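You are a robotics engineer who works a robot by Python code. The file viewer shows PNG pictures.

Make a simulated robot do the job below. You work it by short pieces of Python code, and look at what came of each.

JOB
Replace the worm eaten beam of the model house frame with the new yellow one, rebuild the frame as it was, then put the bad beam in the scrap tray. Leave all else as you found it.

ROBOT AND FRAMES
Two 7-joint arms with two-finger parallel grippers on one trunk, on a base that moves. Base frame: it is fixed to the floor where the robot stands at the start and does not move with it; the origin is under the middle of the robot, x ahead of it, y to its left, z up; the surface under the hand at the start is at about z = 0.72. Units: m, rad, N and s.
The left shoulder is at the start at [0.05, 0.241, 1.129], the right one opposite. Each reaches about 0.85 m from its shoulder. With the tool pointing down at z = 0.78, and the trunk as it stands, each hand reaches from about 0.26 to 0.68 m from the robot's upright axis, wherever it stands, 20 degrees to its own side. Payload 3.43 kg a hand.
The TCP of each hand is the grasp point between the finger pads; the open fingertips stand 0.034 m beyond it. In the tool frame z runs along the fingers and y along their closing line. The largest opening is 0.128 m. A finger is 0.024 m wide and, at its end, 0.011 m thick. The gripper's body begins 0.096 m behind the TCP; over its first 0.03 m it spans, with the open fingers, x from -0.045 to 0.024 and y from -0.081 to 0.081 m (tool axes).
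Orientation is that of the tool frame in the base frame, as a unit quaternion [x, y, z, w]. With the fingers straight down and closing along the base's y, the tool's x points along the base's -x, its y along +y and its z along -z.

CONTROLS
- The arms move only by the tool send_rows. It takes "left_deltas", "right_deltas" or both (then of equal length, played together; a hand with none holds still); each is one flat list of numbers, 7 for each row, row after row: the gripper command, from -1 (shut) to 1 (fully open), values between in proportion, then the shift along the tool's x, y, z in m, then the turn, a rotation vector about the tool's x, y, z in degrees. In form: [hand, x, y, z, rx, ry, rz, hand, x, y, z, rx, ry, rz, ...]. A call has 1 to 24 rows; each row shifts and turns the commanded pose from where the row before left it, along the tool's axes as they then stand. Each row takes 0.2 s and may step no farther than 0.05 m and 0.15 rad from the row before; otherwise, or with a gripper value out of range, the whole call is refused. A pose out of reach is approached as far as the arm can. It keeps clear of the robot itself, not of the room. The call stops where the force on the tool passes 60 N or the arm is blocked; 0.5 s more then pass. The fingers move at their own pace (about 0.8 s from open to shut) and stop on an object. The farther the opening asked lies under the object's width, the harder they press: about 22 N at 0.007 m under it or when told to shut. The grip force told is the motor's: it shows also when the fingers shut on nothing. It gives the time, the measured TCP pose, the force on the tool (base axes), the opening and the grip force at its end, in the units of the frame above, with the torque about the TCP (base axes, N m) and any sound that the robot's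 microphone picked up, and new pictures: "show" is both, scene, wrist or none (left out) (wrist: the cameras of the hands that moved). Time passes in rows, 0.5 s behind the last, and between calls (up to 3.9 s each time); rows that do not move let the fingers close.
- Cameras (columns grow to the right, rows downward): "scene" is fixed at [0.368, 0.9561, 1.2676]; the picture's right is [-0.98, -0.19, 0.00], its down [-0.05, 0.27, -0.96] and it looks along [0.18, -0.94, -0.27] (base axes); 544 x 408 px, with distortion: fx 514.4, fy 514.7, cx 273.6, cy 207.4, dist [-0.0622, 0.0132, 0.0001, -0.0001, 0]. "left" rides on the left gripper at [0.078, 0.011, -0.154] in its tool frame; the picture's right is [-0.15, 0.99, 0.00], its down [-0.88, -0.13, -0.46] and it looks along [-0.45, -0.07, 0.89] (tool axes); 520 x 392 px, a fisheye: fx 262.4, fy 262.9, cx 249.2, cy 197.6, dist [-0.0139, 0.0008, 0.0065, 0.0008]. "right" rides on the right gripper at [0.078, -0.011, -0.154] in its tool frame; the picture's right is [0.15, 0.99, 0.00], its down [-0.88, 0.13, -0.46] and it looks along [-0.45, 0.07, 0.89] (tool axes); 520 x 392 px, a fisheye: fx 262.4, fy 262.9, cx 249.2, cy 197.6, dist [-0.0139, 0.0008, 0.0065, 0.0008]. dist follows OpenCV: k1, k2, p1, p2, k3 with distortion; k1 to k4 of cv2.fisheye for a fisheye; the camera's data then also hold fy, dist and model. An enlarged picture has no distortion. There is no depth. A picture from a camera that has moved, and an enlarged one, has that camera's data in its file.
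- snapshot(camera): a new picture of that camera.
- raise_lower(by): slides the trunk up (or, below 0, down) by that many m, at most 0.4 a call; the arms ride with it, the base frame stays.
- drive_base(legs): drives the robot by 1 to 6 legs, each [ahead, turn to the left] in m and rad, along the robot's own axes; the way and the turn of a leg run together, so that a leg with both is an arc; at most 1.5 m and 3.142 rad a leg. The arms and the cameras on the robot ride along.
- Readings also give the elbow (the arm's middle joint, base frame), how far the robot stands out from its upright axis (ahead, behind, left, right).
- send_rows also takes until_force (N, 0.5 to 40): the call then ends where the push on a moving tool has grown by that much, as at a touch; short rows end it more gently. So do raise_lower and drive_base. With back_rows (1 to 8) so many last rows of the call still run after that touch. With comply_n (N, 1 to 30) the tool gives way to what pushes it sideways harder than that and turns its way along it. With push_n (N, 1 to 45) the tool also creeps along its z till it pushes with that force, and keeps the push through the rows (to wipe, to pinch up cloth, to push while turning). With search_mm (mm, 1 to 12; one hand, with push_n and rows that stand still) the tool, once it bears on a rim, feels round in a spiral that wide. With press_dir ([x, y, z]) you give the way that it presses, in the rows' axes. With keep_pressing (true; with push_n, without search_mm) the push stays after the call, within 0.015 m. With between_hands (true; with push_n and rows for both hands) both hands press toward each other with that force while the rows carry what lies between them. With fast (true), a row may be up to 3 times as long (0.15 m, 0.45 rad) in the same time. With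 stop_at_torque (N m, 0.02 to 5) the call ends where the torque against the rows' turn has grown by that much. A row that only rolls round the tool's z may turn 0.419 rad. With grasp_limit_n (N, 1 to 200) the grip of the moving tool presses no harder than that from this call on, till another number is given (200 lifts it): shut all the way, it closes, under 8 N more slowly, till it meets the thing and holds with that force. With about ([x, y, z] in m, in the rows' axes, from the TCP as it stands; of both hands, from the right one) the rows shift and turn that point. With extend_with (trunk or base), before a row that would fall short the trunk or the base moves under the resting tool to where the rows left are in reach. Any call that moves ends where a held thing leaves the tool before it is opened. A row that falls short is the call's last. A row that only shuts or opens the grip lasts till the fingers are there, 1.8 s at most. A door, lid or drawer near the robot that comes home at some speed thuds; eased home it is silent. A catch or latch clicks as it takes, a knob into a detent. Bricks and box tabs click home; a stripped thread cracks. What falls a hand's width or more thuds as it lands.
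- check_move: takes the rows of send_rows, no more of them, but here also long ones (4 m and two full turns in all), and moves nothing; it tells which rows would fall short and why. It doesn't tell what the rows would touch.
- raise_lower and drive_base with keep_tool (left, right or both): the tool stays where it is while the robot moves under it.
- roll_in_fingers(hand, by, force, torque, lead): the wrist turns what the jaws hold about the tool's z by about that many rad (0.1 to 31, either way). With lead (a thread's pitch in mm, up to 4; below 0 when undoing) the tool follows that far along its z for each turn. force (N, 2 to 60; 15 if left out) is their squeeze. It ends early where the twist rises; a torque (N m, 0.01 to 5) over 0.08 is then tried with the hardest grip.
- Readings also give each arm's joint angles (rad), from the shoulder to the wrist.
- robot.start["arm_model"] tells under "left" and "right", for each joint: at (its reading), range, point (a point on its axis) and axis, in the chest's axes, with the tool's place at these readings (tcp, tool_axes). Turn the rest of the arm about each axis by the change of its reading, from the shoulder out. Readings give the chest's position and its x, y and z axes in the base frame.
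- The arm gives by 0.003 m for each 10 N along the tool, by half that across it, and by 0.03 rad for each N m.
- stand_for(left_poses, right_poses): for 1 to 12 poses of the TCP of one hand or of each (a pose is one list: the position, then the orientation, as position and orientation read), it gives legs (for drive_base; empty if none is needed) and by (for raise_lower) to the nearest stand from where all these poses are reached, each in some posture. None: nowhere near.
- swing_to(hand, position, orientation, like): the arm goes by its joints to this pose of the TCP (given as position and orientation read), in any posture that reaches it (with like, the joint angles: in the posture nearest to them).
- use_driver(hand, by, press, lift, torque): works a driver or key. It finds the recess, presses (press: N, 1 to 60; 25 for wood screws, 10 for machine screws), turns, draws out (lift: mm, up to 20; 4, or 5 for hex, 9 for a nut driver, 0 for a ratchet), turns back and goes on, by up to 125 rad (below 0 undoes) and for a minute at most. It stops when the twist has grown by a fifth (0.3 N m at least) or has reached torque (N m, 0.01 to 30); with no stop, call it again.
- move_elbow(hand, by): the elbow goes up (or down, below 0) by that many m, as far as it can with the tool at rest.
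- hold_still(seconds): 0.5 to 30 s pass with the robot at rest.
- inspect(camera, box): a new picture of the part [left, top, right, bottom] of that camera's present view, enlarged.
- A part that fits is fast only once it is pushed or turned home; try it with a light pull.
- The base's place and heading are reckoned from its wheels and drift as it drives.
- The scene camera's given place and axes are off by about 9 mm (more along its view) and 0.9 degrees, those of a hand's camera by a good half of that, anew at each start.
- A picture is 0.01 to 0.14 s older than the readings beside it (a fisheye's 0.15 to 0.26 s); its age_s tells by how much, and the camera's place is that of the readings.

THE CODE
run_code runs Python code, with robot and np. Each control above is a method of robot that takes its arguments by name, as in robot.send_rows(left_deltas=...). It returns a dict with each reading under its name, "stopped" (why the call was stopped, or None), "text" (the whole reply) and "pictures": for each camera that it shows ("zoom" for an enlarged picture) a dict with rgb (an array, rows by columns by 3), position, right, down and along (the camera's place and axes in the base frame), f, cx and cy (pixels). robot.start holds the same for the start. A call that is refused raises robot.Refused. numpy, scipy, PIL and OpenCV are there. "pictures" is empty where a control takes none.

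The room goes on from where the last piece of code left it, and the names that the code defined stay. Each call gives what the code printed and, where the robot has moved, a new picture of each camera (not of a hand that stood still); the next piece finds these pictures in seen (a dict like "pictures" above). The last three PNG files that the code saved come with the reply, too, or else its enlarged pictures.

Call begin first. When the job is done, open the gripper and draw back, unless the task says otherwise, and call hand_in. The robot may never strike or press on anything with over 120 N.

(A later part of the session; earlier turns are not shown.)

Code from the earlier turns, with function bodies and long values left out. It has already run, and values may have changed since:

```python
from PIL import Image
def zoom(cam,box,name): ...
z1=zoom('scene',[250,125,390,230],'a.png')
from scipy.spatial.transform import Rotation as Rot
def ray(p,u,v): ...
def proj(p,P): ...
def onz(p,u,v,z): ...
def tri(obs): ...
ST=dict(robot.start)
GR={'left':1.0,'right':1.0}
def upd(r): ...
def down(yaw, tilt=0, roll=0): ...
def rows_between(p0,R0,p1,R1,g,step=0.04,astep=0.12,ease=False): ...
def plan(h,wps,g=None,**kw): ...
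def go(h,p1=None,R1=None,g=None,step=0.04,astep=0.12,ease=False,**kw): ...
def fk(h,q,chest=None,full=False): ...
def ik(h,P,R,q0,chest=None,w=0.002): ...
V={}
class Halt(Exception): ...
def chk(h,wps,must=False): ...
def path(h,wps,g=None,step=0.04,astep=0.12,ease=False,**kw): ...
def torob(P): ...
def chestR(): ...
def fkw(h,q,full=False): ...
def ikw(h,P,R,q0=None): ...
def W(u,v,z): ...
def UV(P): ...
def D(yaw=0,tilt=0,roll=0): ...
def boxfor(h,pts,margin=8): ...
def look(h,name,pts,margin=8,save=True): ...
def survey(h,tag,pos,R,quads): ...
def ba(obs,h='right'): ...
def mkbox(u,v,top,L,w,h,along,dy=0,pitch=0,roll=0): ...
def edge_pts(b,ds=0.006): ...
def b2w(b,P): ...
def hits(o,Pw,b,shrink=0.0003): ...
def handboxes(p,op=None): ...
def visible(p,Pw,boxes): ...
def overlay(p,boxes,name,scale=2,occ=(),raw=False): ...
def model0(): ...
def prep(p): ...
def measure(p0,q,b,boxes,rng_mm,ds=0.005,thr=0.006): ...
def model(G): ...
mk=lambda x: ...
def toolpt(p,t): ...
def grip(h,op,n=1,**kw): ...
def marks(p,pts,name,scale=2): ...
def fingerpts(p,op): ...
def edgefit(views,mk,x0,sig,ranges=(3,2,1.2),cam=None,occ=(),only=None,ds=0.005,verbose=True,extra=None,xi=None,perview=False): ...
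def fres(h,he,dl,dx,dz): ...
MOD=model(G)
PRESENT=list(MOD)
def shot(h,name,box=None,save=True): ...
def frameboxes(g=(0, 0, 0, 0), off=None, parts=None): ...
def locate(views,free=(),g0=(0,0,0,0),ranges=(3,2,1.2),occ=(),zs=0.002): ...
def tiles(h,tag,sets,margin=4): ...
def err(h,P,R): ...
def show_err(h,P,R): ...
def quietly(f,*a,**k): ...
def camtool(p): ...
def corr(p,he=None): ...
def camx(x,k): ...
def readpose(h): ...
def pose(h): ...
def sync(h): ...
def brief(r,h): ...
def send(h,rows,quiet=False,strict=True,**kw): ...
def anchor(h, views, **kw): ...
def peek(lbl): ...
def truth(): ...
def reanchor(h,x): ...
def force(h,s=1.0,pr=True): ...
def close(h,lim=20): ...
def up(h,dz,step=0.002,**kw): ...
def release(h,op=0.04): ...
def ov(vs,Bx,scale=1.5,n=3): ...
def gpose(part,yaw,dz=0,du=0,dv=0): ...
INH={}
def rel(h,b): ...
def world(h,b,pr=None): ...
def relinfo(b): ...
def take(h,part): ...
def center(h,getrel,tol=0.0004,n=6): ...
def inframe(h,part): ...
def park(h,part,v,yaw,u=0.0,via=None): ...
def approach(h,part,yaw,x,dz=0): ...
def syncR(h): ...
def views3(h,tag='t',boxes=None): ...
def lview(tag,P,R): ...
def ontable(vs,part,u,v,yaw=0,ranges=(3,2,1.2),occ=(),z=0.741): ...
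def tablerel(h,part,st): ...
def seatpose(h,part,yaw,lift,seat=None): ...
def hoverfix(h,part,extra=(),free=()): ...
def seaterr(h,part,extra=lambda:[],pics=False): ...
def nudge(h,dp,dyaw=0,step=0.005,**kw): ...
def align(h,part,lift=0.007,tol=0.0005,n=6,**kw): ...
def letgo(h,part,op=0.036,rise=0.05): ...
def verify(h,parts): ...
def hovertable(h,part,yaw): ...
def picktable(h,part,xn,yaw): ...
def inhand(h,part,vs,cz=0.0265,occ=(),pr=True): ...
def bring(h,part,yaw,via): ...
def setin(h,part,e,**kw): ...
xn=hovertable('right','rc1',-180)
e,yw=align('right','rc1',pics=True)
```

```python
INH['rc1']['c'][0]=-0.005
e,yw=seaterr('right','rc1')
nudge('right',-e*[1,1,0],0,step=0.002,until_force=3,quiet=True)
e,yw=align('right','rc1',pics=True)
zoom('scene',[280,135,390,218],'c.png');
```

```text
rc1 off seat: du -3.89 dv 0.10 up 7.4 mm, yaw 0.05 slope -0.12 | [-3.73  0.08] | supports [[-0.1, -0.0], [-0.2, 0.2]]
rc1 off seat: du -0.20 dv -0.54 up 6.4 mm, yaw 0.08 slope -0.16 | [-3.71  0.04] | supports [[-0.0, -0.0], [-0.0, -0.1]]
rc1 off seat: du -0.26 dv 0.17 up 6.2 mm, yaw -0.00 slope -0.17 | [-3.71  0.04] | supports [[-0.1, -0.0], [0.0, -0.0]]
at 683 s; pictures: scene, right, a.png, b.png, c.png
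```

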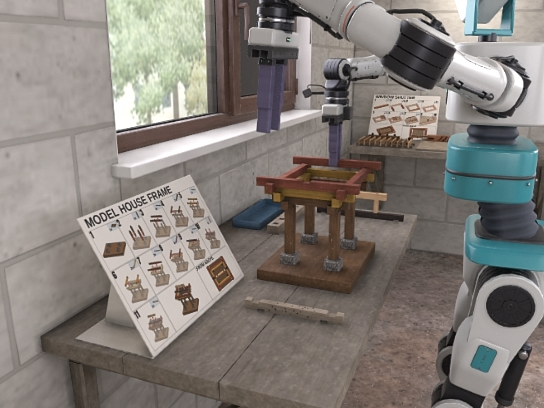

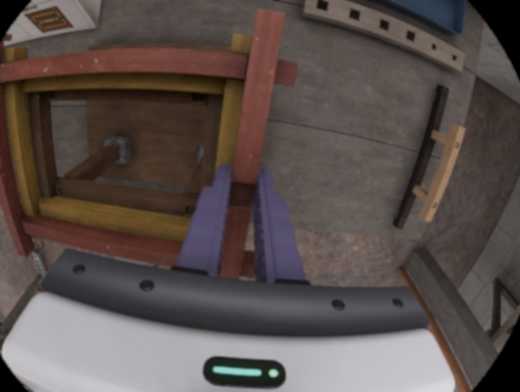

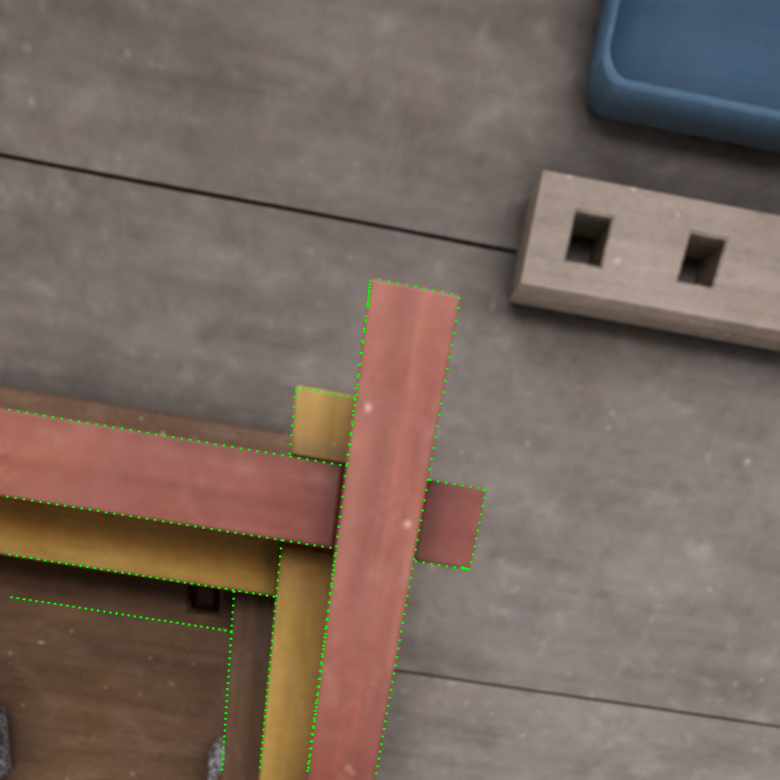

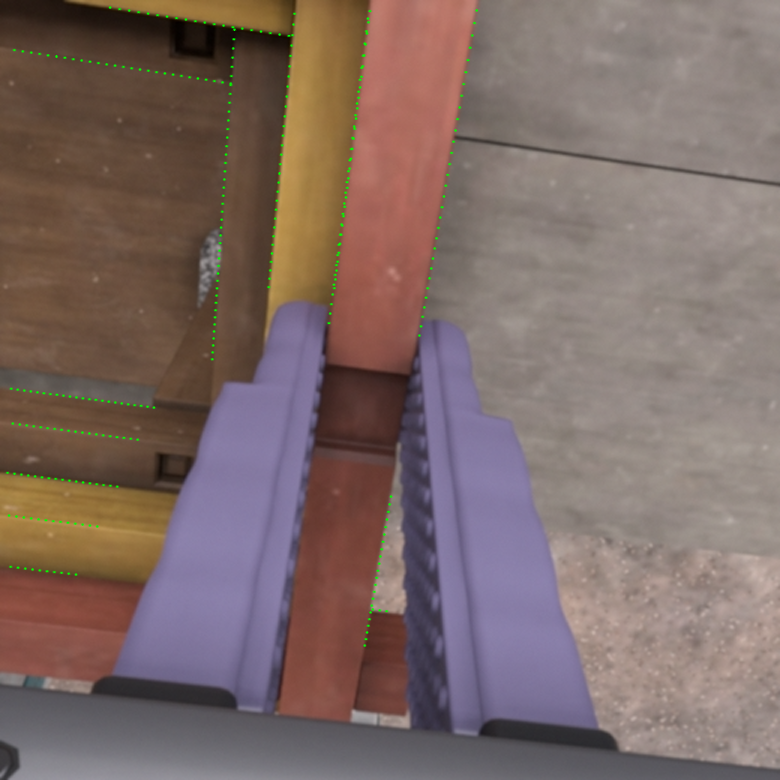

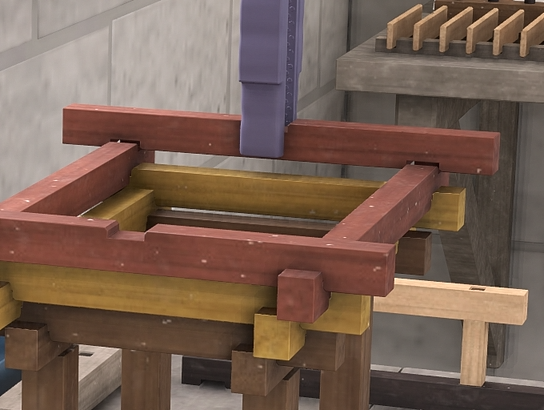

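```python
e,yw=setin('right','rc1',e)
if e[2]<0.0012:
    letgo('right','rc1',rise=0.06)
    vs,Bx=verify('right',['rc1','rlf','rln']); ov(vs[2:],Bx)
zoom('scene',[250,125,390,230],'b.png');
```

```text
Fuvz [-0.51  0.01 -0.5 ] M [ 0.021 -0.006 -0.01 ] op 0.0177 gf 21.3 []
rc1 off seat: du 0.20 dv -0.15 up 0.7 mm, yaw 0.01 slope -0.24 | [-3.72 -0.  ] | supports [[-0.0, -0.0], [-0.1, -0.0]]
right uvz [ 0.0047 -0.135   1.0059] cmd [ 0.0044 -0.1353  1.0057] ypr [179.57  -0.25  -0.21] Fuvz [-0.   0.6 -0.3] M [-0.01 -0.03 -0.03] op 0.0357 gf 0.1 stop None
n 1258 median |res| mm 0.242 extra 
frame du,dv,dz mm [ 1.36  0.65 -0.38] yaw -0.48  sd [0.11 0.12 0.16]
   rc1 rel mm [ 0.58 -0.05 -0.13] yaw,pitch [-0.01  0.01]  centre [ 0.0008 -0.1344  0.9781]
   rlf rel mm [-0.25 -0.05  0.13] yaw,pitch [0.28 0.01]  centre [ 0.0911 -0.0001  0.9664]
   rln rel mm [-0.13  0.28  0.06] yaw,pitch [ 0.12 -0.06]  centre [-0.0888  0.0017  0.9663]
at 693 s; pictures: scene, right, a.png, b.png
```

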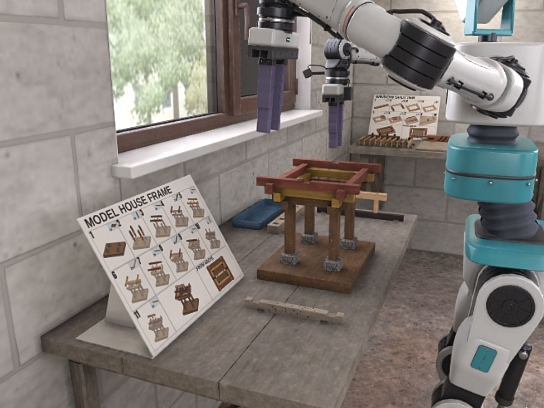

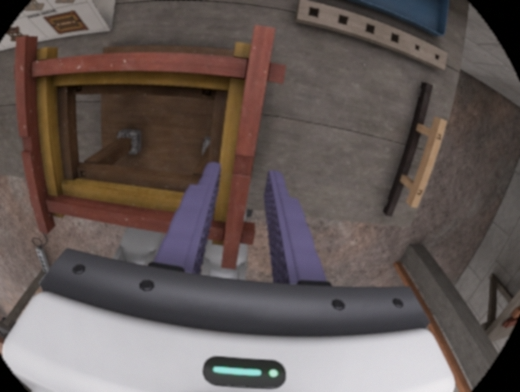

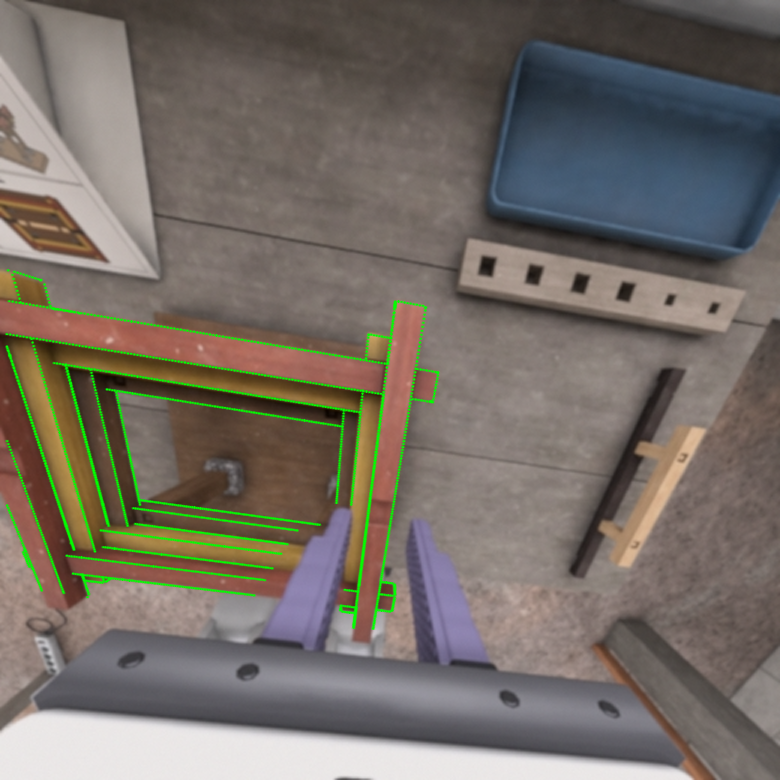

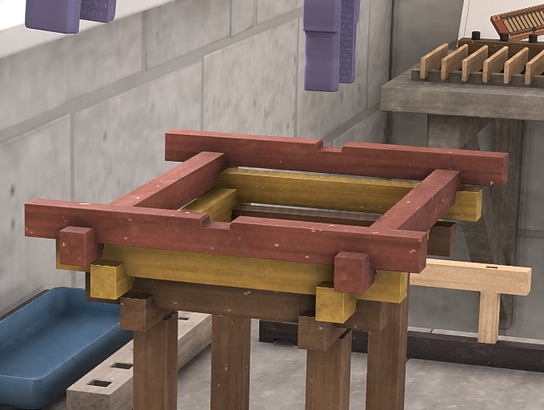

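```python
ROOF=['black','ridge','kp1','kp2']
def roofboxes(bk):
    out={}; mb=MOD['black']
    for k in ROOF:
        m=MOD[k]; dz=(m[2]-m[5]/2)-(mb[2]-mb[5]/2)
        out[k]=dict(c=bk['c']+bk['R'].apply([m[1],0,dz]),R=bk['R'],s=np.array(m[3:6]))
    return out
def roofontable(vs,x0,ranges=(5,3,2,1.2),zs=0.001):
    mk=lambda x:roofboxes(mkbox(x[0],x[1],x[2],*MOD['black'][3:6],'u',dy=x[3],roll=x[4]))
    x,sd=edgefit(vs,mk,x0,[0.004,0.004,zs,2,0.5],ranges=ranges,ds=0.0025)
    print(np.round(x,4),np.round(sd[:3]*1000,2)); return x,mk(x)
path('right',[(W(0,-0.5,1.06),D(-180)),(W(0,-0.5,0.88),D(-180))],g=0.05/0.064-1,ease=True,quiet=True)
upd(robot.hold_still(seconds=0.5)); sync('right')
vs=views3('right'); xr,Br=roofontable(vs,[0,-0.5,0.741,0,0]); ov(vs,Br,n=2)
```

```text
n 1229 median |res| mm 0.159 extra 
[-0.0018 -0.497   0.7409 -0.0224  0.5888] [0.15 0.04 0.29]
at 700 s; pictures: scene, right, a.png, b.png
```

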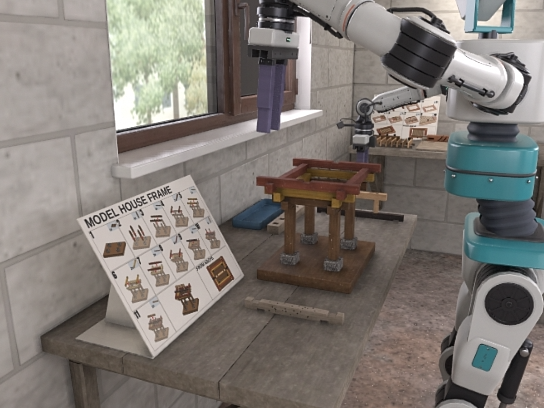

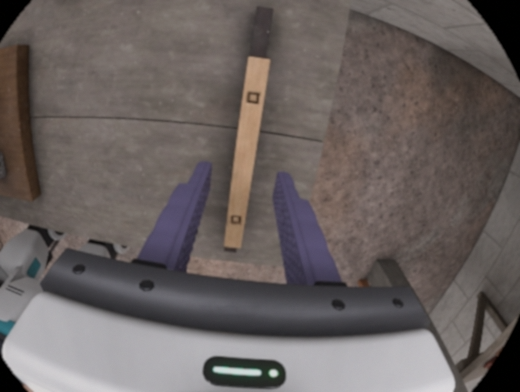

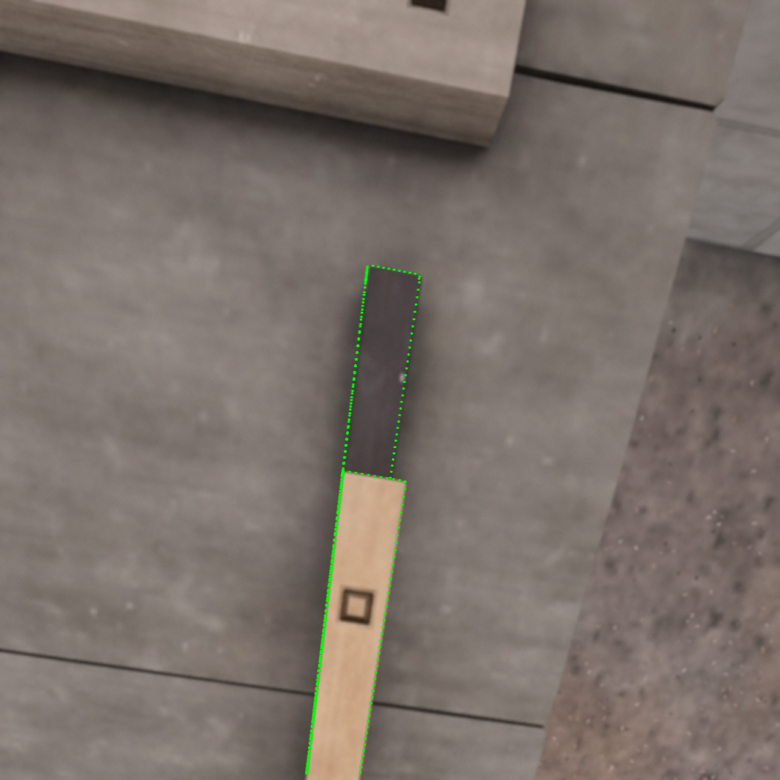

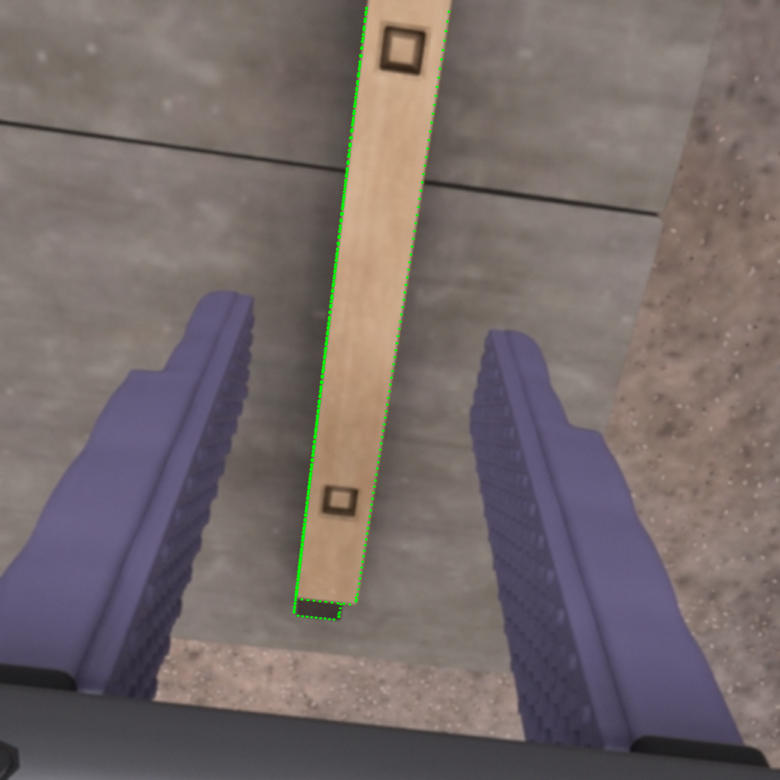

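```python
r=go('right',W(xr[0],xr[1],0.7563),D(-180+xr[3]),step=0.005,until_force=3)
for i in range(5):
    upd(robot.hold_still(seconds=0.5)); sync('right')
    vs=views3('right'); xr,Br=roofontable(vs,[xr[0],xr[1],0.7408,xr[3],xr[4]],zs=0.0005)
    b=rel('right',Br['black']); br=rel('right',Br['ridge']); print(relinfo(b),'| ridge',br['c']*1000)
    cy=(b['c'][1]+br['c'][1])/2
    if abs(cy)<0.0005 and abs(b['c'][0])<0.002 and abs(b['c'][2]-0.026)<0.0015: break
    send('right',[[GR['right'],b['c'][0],cy,b['c'][2]-0.026 if abs(b['c'][2]-0.026)>0.001 else 0,0,0,0]],quiet=True)
ov(vs,Br,n=2)
```

```text
right uvz [-0.0011 -0.4999  0.7544] cmd [-0.0018 -0.497   0.7563] ypr [-179.96    0.01    0.11] Fuvz [-0.3  0.9 -0.7] M [-0.01  0.05  0.  ] op 0.0496 gf 0.1 stop None
n 346 median |res| mm 0.108 extra 
[-0.0025 -0.4987  0.7405 -0.0363 -0.1655] [0.19 0.33 0.38]
in tool: c mm [-0.79 -0.82 24.31] yaw 0.09 pitch 0.00 roll -0.00 | ridge [ -0.7844  -0.8272 -47.6873]
n 787 median |res| mm 0.12 extra 
[-0.0024 -0.4988  0.741  -0.0664 -0.0392] [0.18 0.06 0.37]
in tool: c mm [ 0.06  0.78 26.53] yaw 0.16 pitch 0.06 roll 0.12 | ridge [  0.1339   0.9289 -45.4665]
n 788 median |res| mm 0.123 extra 
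[-0.0024 -0.4987  0.7409 -0.0648 -0.0364] [0.18 0.06 0.37]
in tool: c mm [ 0.01  0.77 26.53] yaw 0.15 pitch 0.06 roll 0.12 | ridge [  0.0869   0.9302 -45.4694]
n 462 median |res| mm 0.155 extra 
[-0.0017 -0.4981  0.7408 -0.1305 -0.0796] [0.19 0.23 0.38]
in tool: c mm [ 0.38 -0.59 25.94] yaw 0.18 pitch 0.05 roll 0.06 | ridge [  0.4375  -0.5082 -46.0616]
n 462 median |res| mm 0.153 extra 
[-0.0016 -0.498   0.7408 -0.1348 -0.0864] [0.19 0.23 0.38]
in tool: c mm [ 0.39 -0.55 25.98] yaw 0.19 pitch 0.05 roll 0.05 | ridge [  0.4524  -0.4856 -46.0244]
at 714 s; pictures: scene, right, a.png, b.png
```

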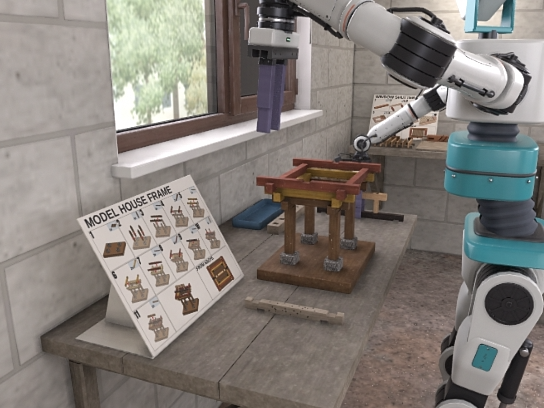

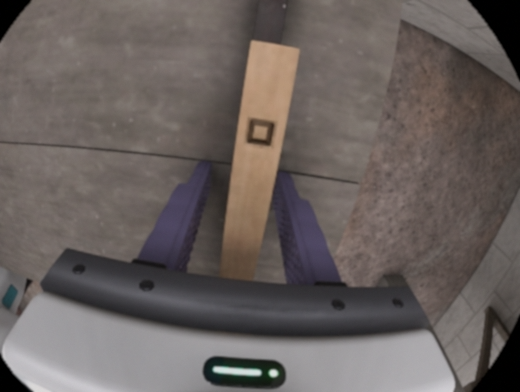

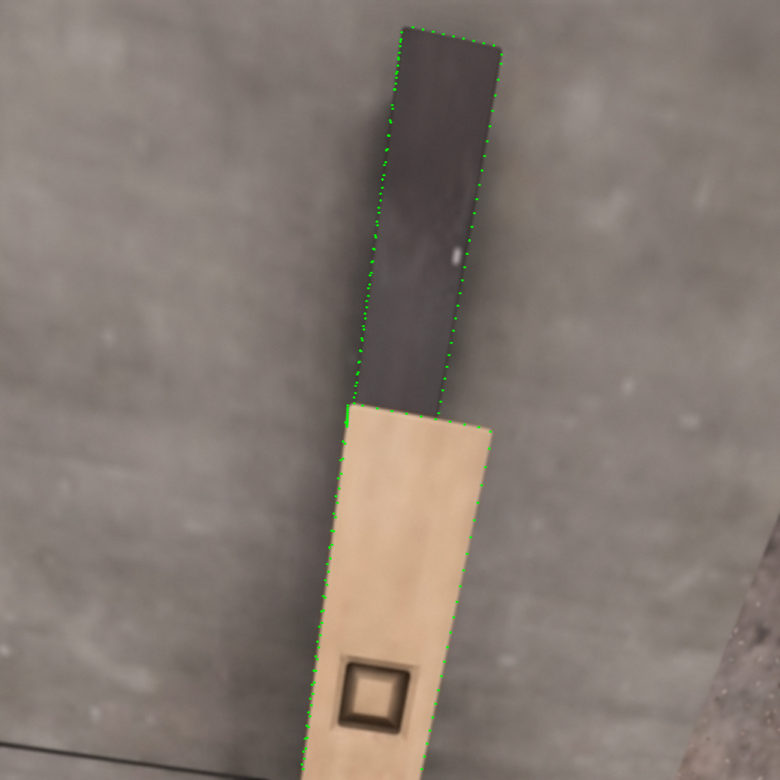

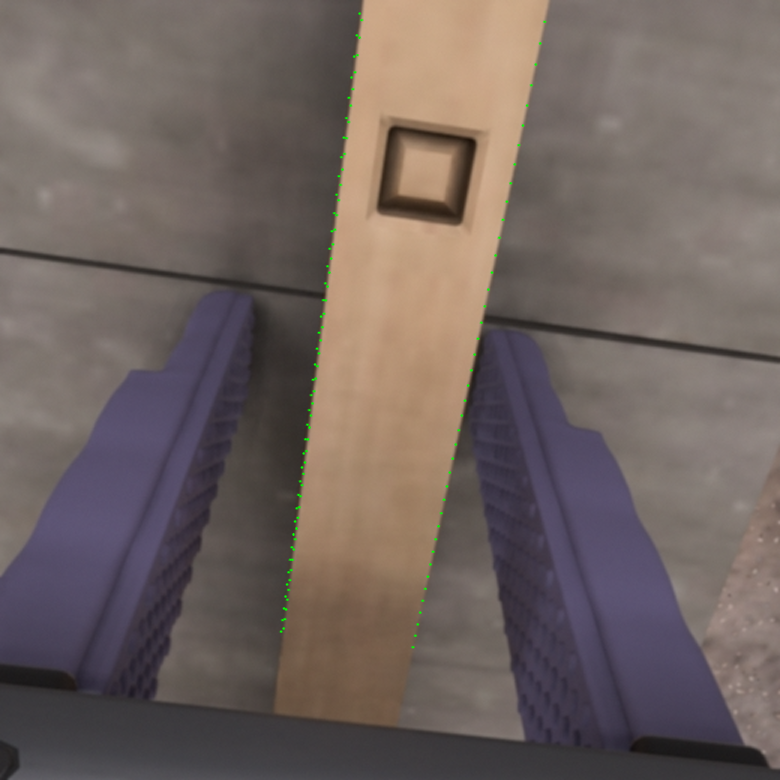

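```python
grip('right',0.028,2,quiet=True)
close('right',22)
sync('right'); vs=views3('right'); xr,Br=roofontable(vs,[xr[0],xr[1],0.7408,xr[3],0],zs=0.0005)
INH['black']=rel('right',Br['black']); print(relinfo(INH['black']))
up('right',0.008,0.0015,quiet=True); force('right')
def roofextra(): return [b for k,b in roofboxes(INH['black']).items() if k!='black']
vs=views3('right'); INH['black']=inhand('right','black',vs[:2],cz=INH['black']['c'][2],occ=[world('right',b) for b in roofextra()])
ov(vs,roofboxes(world('right',INH['black'])),n=2)
zoom('scene',[330,160,420,228],'c.png');
```

```text
Fuvz [0.05 0.82 0.4 ] M [ 0.043 -0.012  0.03 ] op 0.0181 gf 4.6 []
  Fuvz [ 0.05 -0.8  -0.1 ] M [-0.015  0.028  0.   ] op 0.0177 gf 21.6 []
n 325 median |res| mm 0.101 extra 
[-0.0024 -0.4987  0.7405  0.1161 -0.4044] [0.19 0.37 0.39]
in tool: c mm [-1.35  0.4  25.01] yaw -0.10 pitch 0.05 roll -0.30
  Fuvz [ 0.45 -0.22 -2.3 ] M [ 0.006  0.021 -0.03 ] op 0.0177 gf 21.6 []
in hand in tool: c mm [-1.43  0.94 25.01] yaw -0.34 pitch 0.05 roll -0.00 [0.25 0.83]
at 723 s; pictures: scene, right, a.png, b.png, c.png
```

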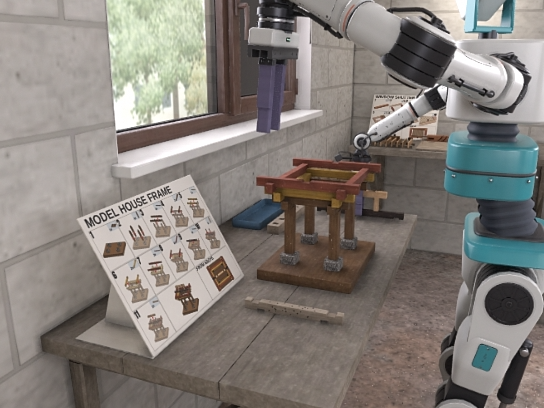

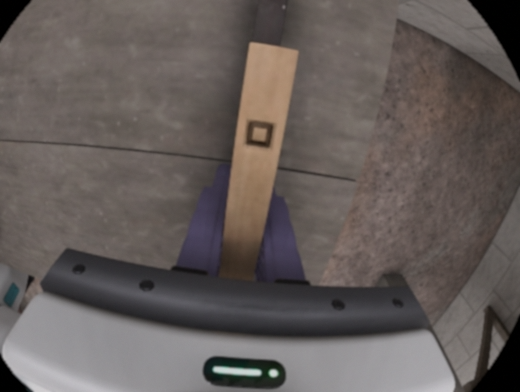

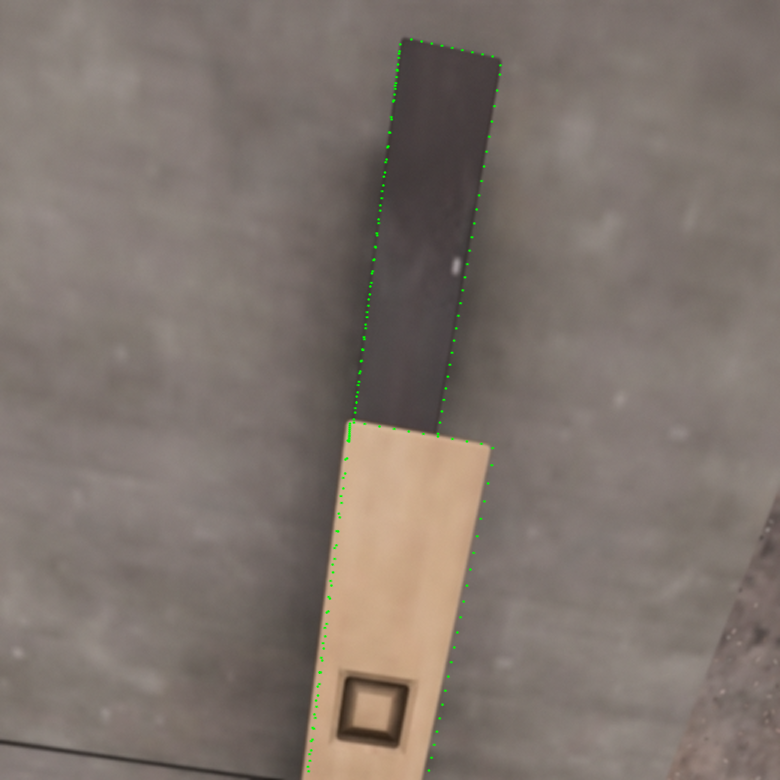

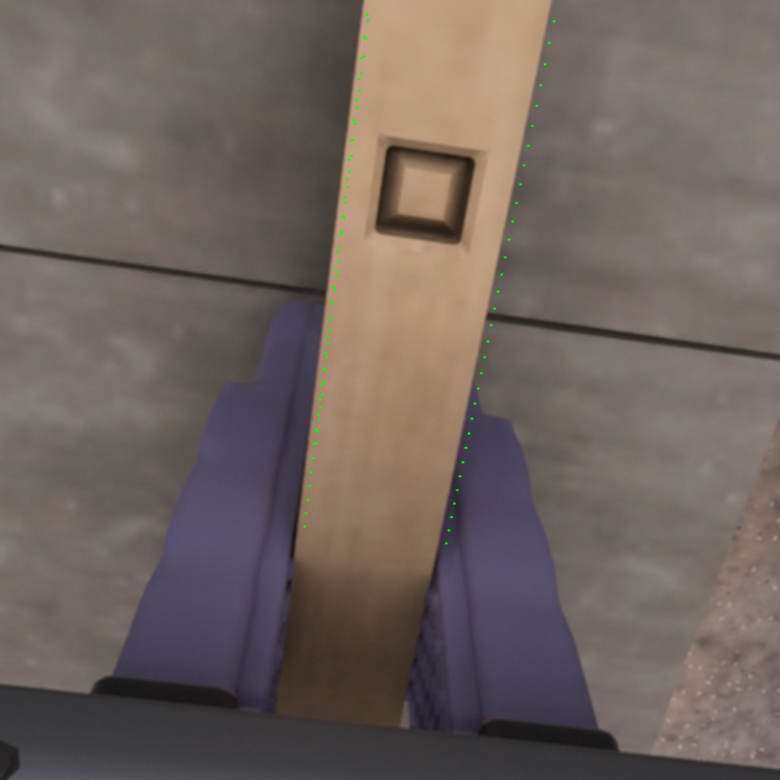

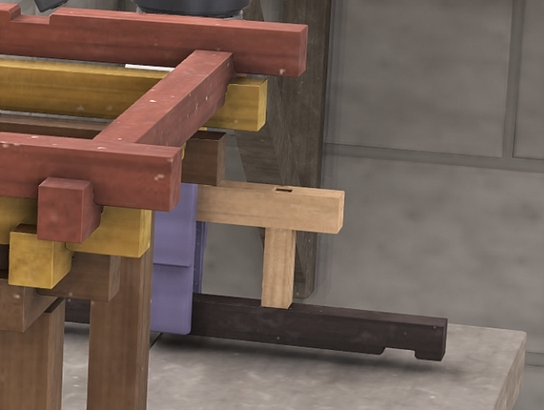

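```python
_inhand=inhand
def inhand(h,part,vs,cz=0.0265,occ=(),pr=True):
    if part!='black': return _inhand(h,part,vs,cz,occ,pr)
    s=np.array(MOD[part][3:6]); b0=INH[part]; pr_=(V[vs[0]]['tp'],V[vs[0]]['tR'])
    tb=lambda x:dict(c=np.array([x[0],x[1],cz]),R=Rot.from_euler('ZYX',[np.radians(x[2]),-np.radians(0.05),np.pi]),s=s)
    x,sd=edgefit(vs,lambda x:roofboxes(world(h,tb(x),pr_)),[b0['c'][0],0,0],[0.003,0.0003,0.5],ranges=(2,1.2),ds=0.0025,only=['black','ridge'],verbose=False)
    b=tb(x)
    if pr: print('in hand',relinfo(b),np.round(sd[:2]*1000,2))
    return b
INH['black']=inhand('right','black',vs[:2],cz=0.0253)
up('right',0.06,0.015,quiet=True)
P,R=seatpose('right','black',-90,0.021)
path('right',[(W(0,-0.48,1.08),D(-180)),(W(0,-0.36,1.08),D(-90)),(np.array([P[0],P[1],1.08]),R)],step=0.03,astep=0.1,ease=True,quiet=True)
r=go('right',P,R,step=0.008,until_force=3)
upd(robot.hold_still(seconds=0.5)); sync('right')
occ=[dict(b,s=b['s']+0.003) for b in roofboxes(world('right',INH['black'])).values()]
vs=views3('right'); x,_=locate(vs,occ=occ,ranges=(4,3,2)); reanchor('right',x)
e,yw=align('right','black',extra=roofextra,pics=True)
zoom('scene',[280,128,380,203],'c.png');
```

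```text
in hand in tool: c mm [-1.29 -0.15 25.3 ] yaw 0.06 pitch 0.05 roll 0.00 [0.19 0.14]
right uvz [0.001  0.0009 1.0389] cmd [0.0002 0.0013 1.0369] ypr [-90.4    0.03   0.32] Fuvz [ 0.1 -1.1 -1.3] M [-0.01  0.01 -0.01] op 0.0177 gf 21.4 stop None
n 1504 median |res| mm 0.216 extra 
frame du,dv,dz mm [-0.37  0.64 -0.4 ] yaw -0.24  sd [0.04 0.06 0.11]
black off seat: du 0.15 dv -0.51 up 22.3 mm, yaw -0.14 slope -0.10 | [-1.34 -0.11] | supports [[0.0, 0.0], [0.0, 0.4]]
black off seat: du 0.31 dv 0.21 up 7.3 mm, yaw -0.10 slope -0.12 | [-1.31 -0.1 ] | supports [[0.0, 0.0], [0.1, 0.4]]
at 744 s; pictures: scene, right, a.png, b.png, c.png
```

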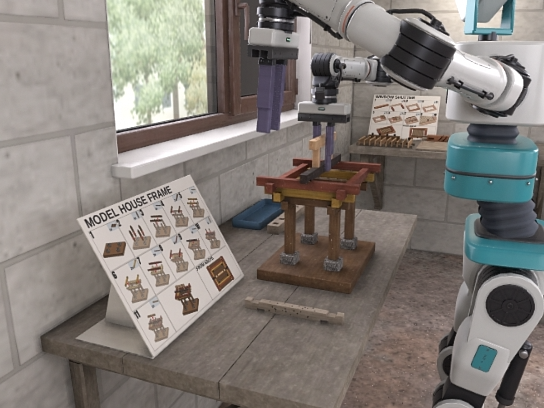

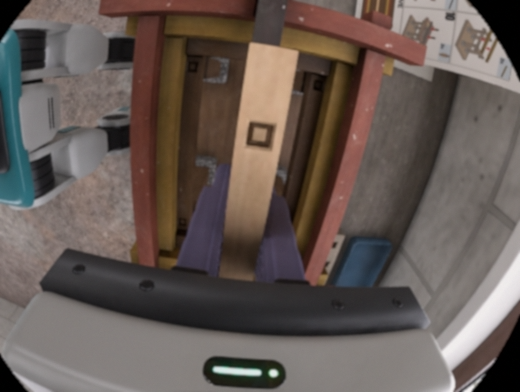

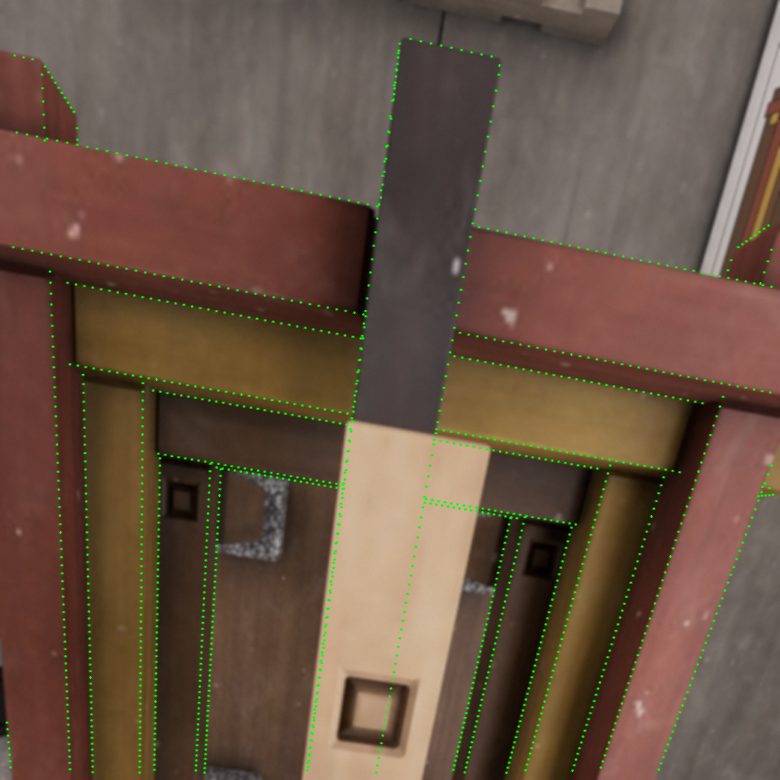

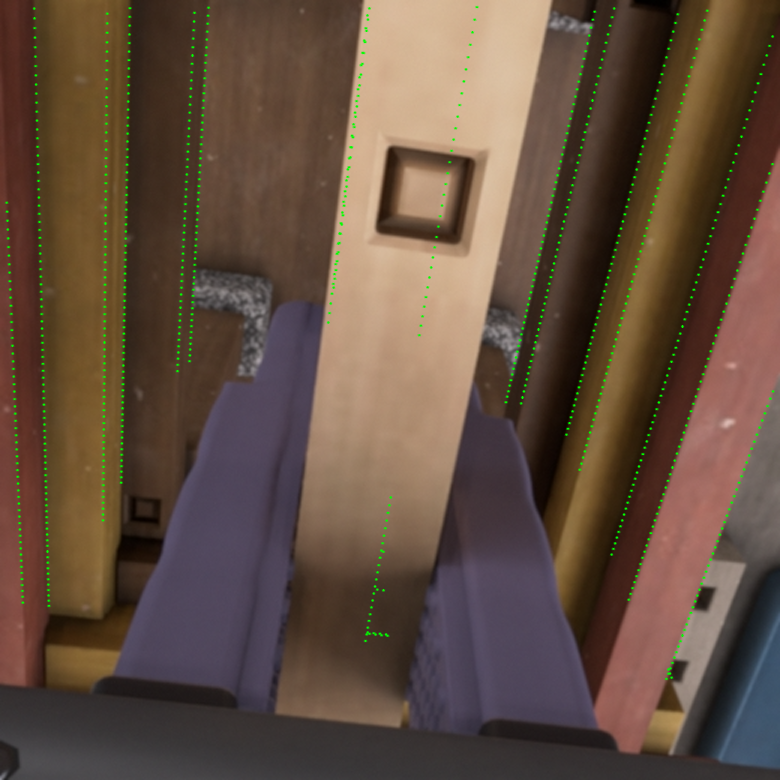

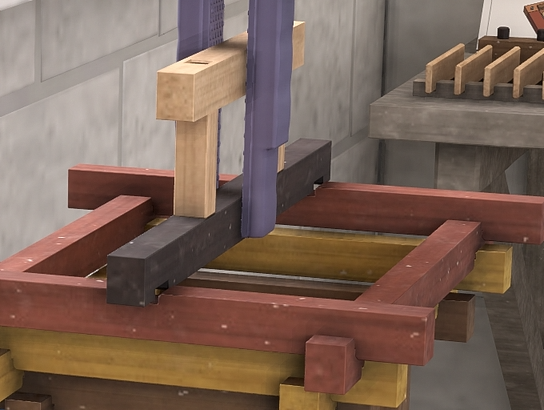

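```python
e,yw=setin('right','black',e,extra=roofextra)
zoom('scene',[280,128,380,203],'c.png');
```

```text
right uvz [0.0014 0.0004 1.0152] cmd [0.0005 0.0003 1.0157] ypr [-90.24   0.1    0.23] Fuvz [-0.2 -0.3 -0.5] M [0.09 0.01 0.02] op 0.0177 gf 21.3 stop stopped in row 12 (right hand): the force on the tool changed by as much as was asked; the commanded pose now lies on the row's line, as far along as the tool got
  Fuvz [0.24 0.35 0.6 ] M [0.065 0.032 0.04 ] op 0.0177 gf 21.8 []
black off seat: du 0.42 dv -0.34 up 0.2 mm, yaw 0.02 slope -0.02 | [-1.31 -0.09] | supports [[0.0, 0.0], [0.1, 0.4]]
at 749 s; pictures: scene, right, a.png, b.png, c.png
```

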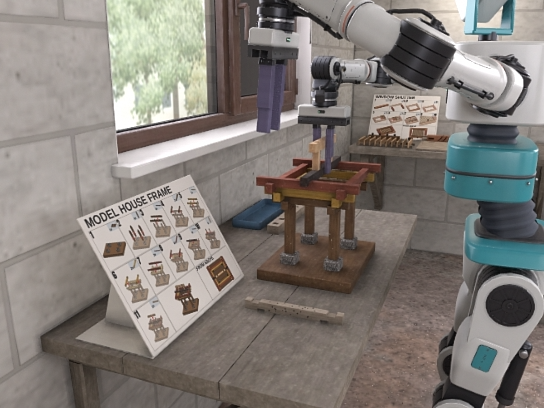

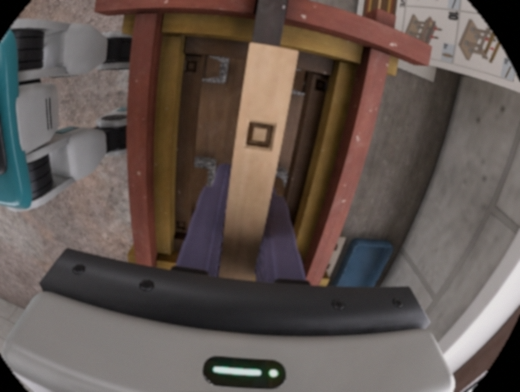

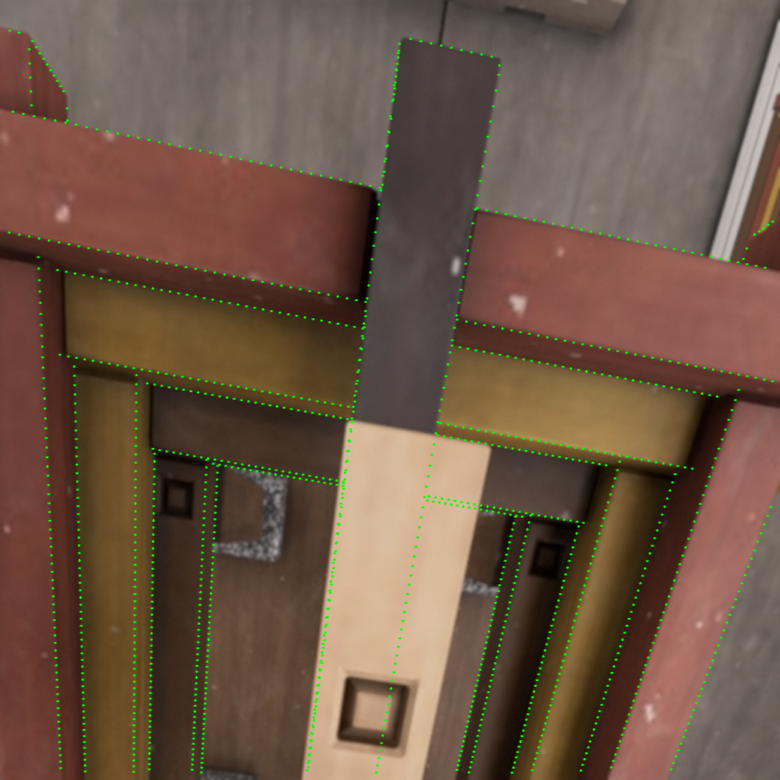

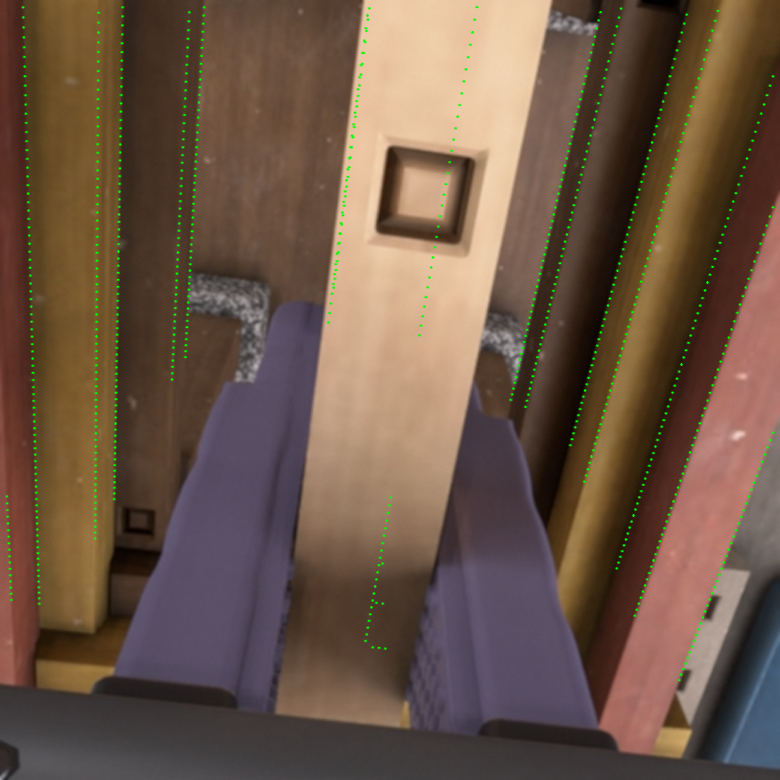

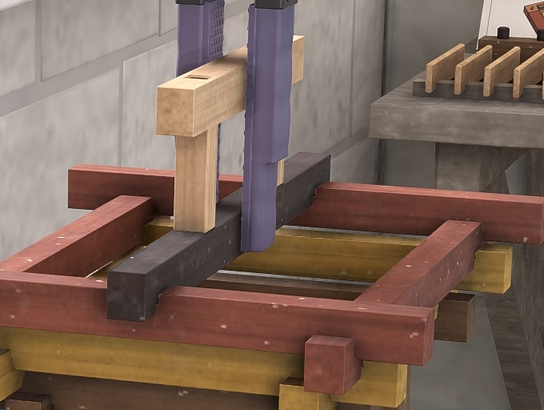

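```python
release('right',0.05); up('right',0.125,0.008,quiet=True,until_force=3); PRESENT+=ROOF
vs,Bx=verify('right',['black','ridge','rc1','rc2','rln','rlf','new'])
zz=zoom('scene',[250,125,390,230],'a.png')
d=np.abs(zz['rgb'].astype(int)-z1['rgb'].astype(int)).max(2)
Image.fromarray(np.hstack([z1['rgb'],np.dstack([np.clip(d*3,0,255).astype(np.uint8)]*3)])).save('b.png')
overlay(V[vs[2]],list(Bx.values()),'c.png',1.5)
```

```text
right uvz [0.0013 0.0005 1.0152] cmd [0.0004 0.0012 1.0159] ypr [-90.4    0.1    0.23] Fuvz [ 0.3 -0.5  0.3] M [ 0.01 -0.04 -0.02] op 0.0496 gf 0.2 stop None
n 2419 median |res| mm 0.213 extra 
frame du,dv,dz mm [ 1.12  0.26 -0.01] yaw -0.27  sd [0.06 0.09 0.23]
   black rel mm [ 0.45  0.09 -0.07] yaw,pitch [-0.05 -0.  ]  centre [0.0016 0.0003 0.9906]
   ridge rel mm [0.51 0.23 0.18] yaw,pitch [-0.08 -0.03]  centre [0.0016 0.0005 1.0628]
   rc1 rel mm [ 0.    0.38 -0.09] yaw,pitch [-0.21 -0.03]  centre [ 0.0005 -0.1344  0.9786]
   rc2 rel mm [ 0.18  0.43 -0.15] yaw,pitch [-0.19  0.01]  centre [0.0019 0.1357 0.9785]
   rln rel mm [-0.07  0.29 -0.01] yaw,pitch [-0.03  0.01]  centre [-0.0889  0.001   0.9666]
   rlf rel mm [ 0.13 -0.28 -0.04] yaw,pitch [-0.    0.02]  centre [ 0.0912 -0.0005  0.9666]
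   new rel mm [-0.    0.   -0.01] yaw,pitch [0.11 0.02]  centre [ 0.0005 -0.1197  0.9546]
at 756 s; pictures: scene, right, a.png, b.png, c.png
```

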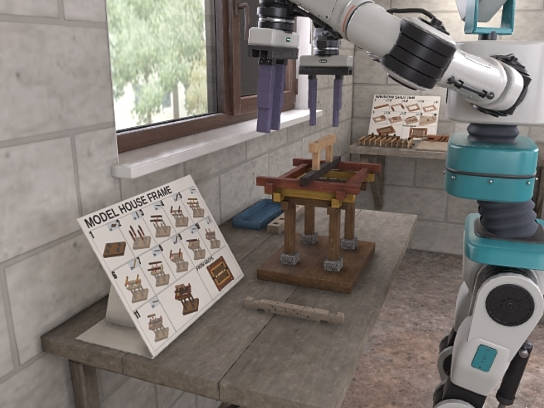

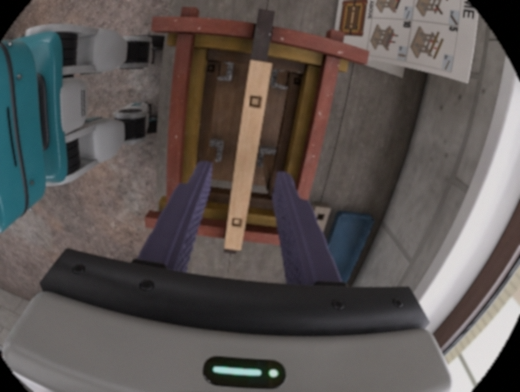

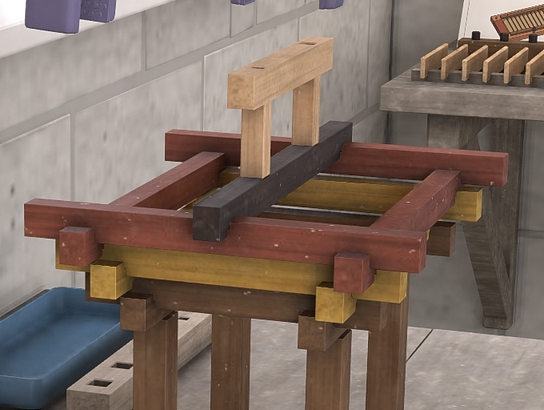

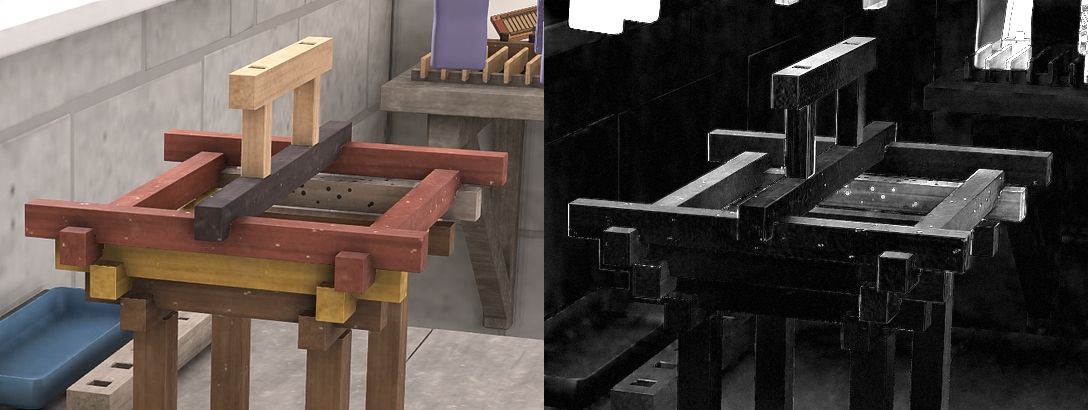

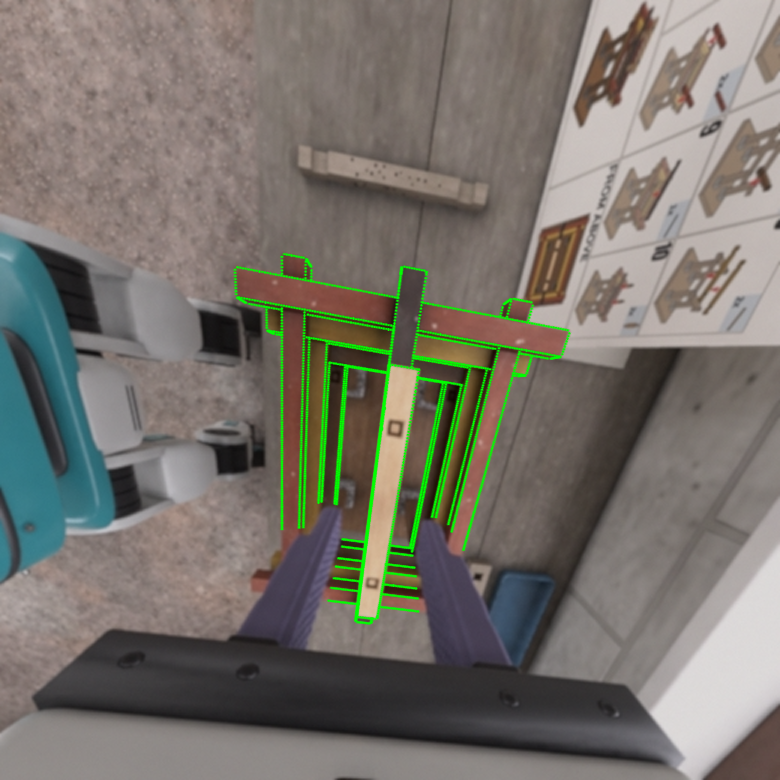

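```python
path('right',[(W(0,-0.30,1.15),D(-90)),(W(0.04,-0.40,1.02),D(-90))],ease=True,quiet=True)
upd(robot.hold_still(seconds=0.6)); sync('right')
shot('right','w1'); shot('right','w1z',[300,40,510,250])
path('right',[(W(0.0,-0.42,0.98),D(-40,25))],ease=True,quiet=True)
upd(robot.hold_still(seconds=0.6)); sync('right')
shot('right','w2z',[130,20,390,250]); shot('right','w2',save=False); print(ST['right_joint angles'])
```

```text
[1.587, 1.382, -1.682, 2.087, -2.049, 1.431, -1.674]
at 766 s; pictures: scene, right, w1.png, w1z.png, w2z.png
```

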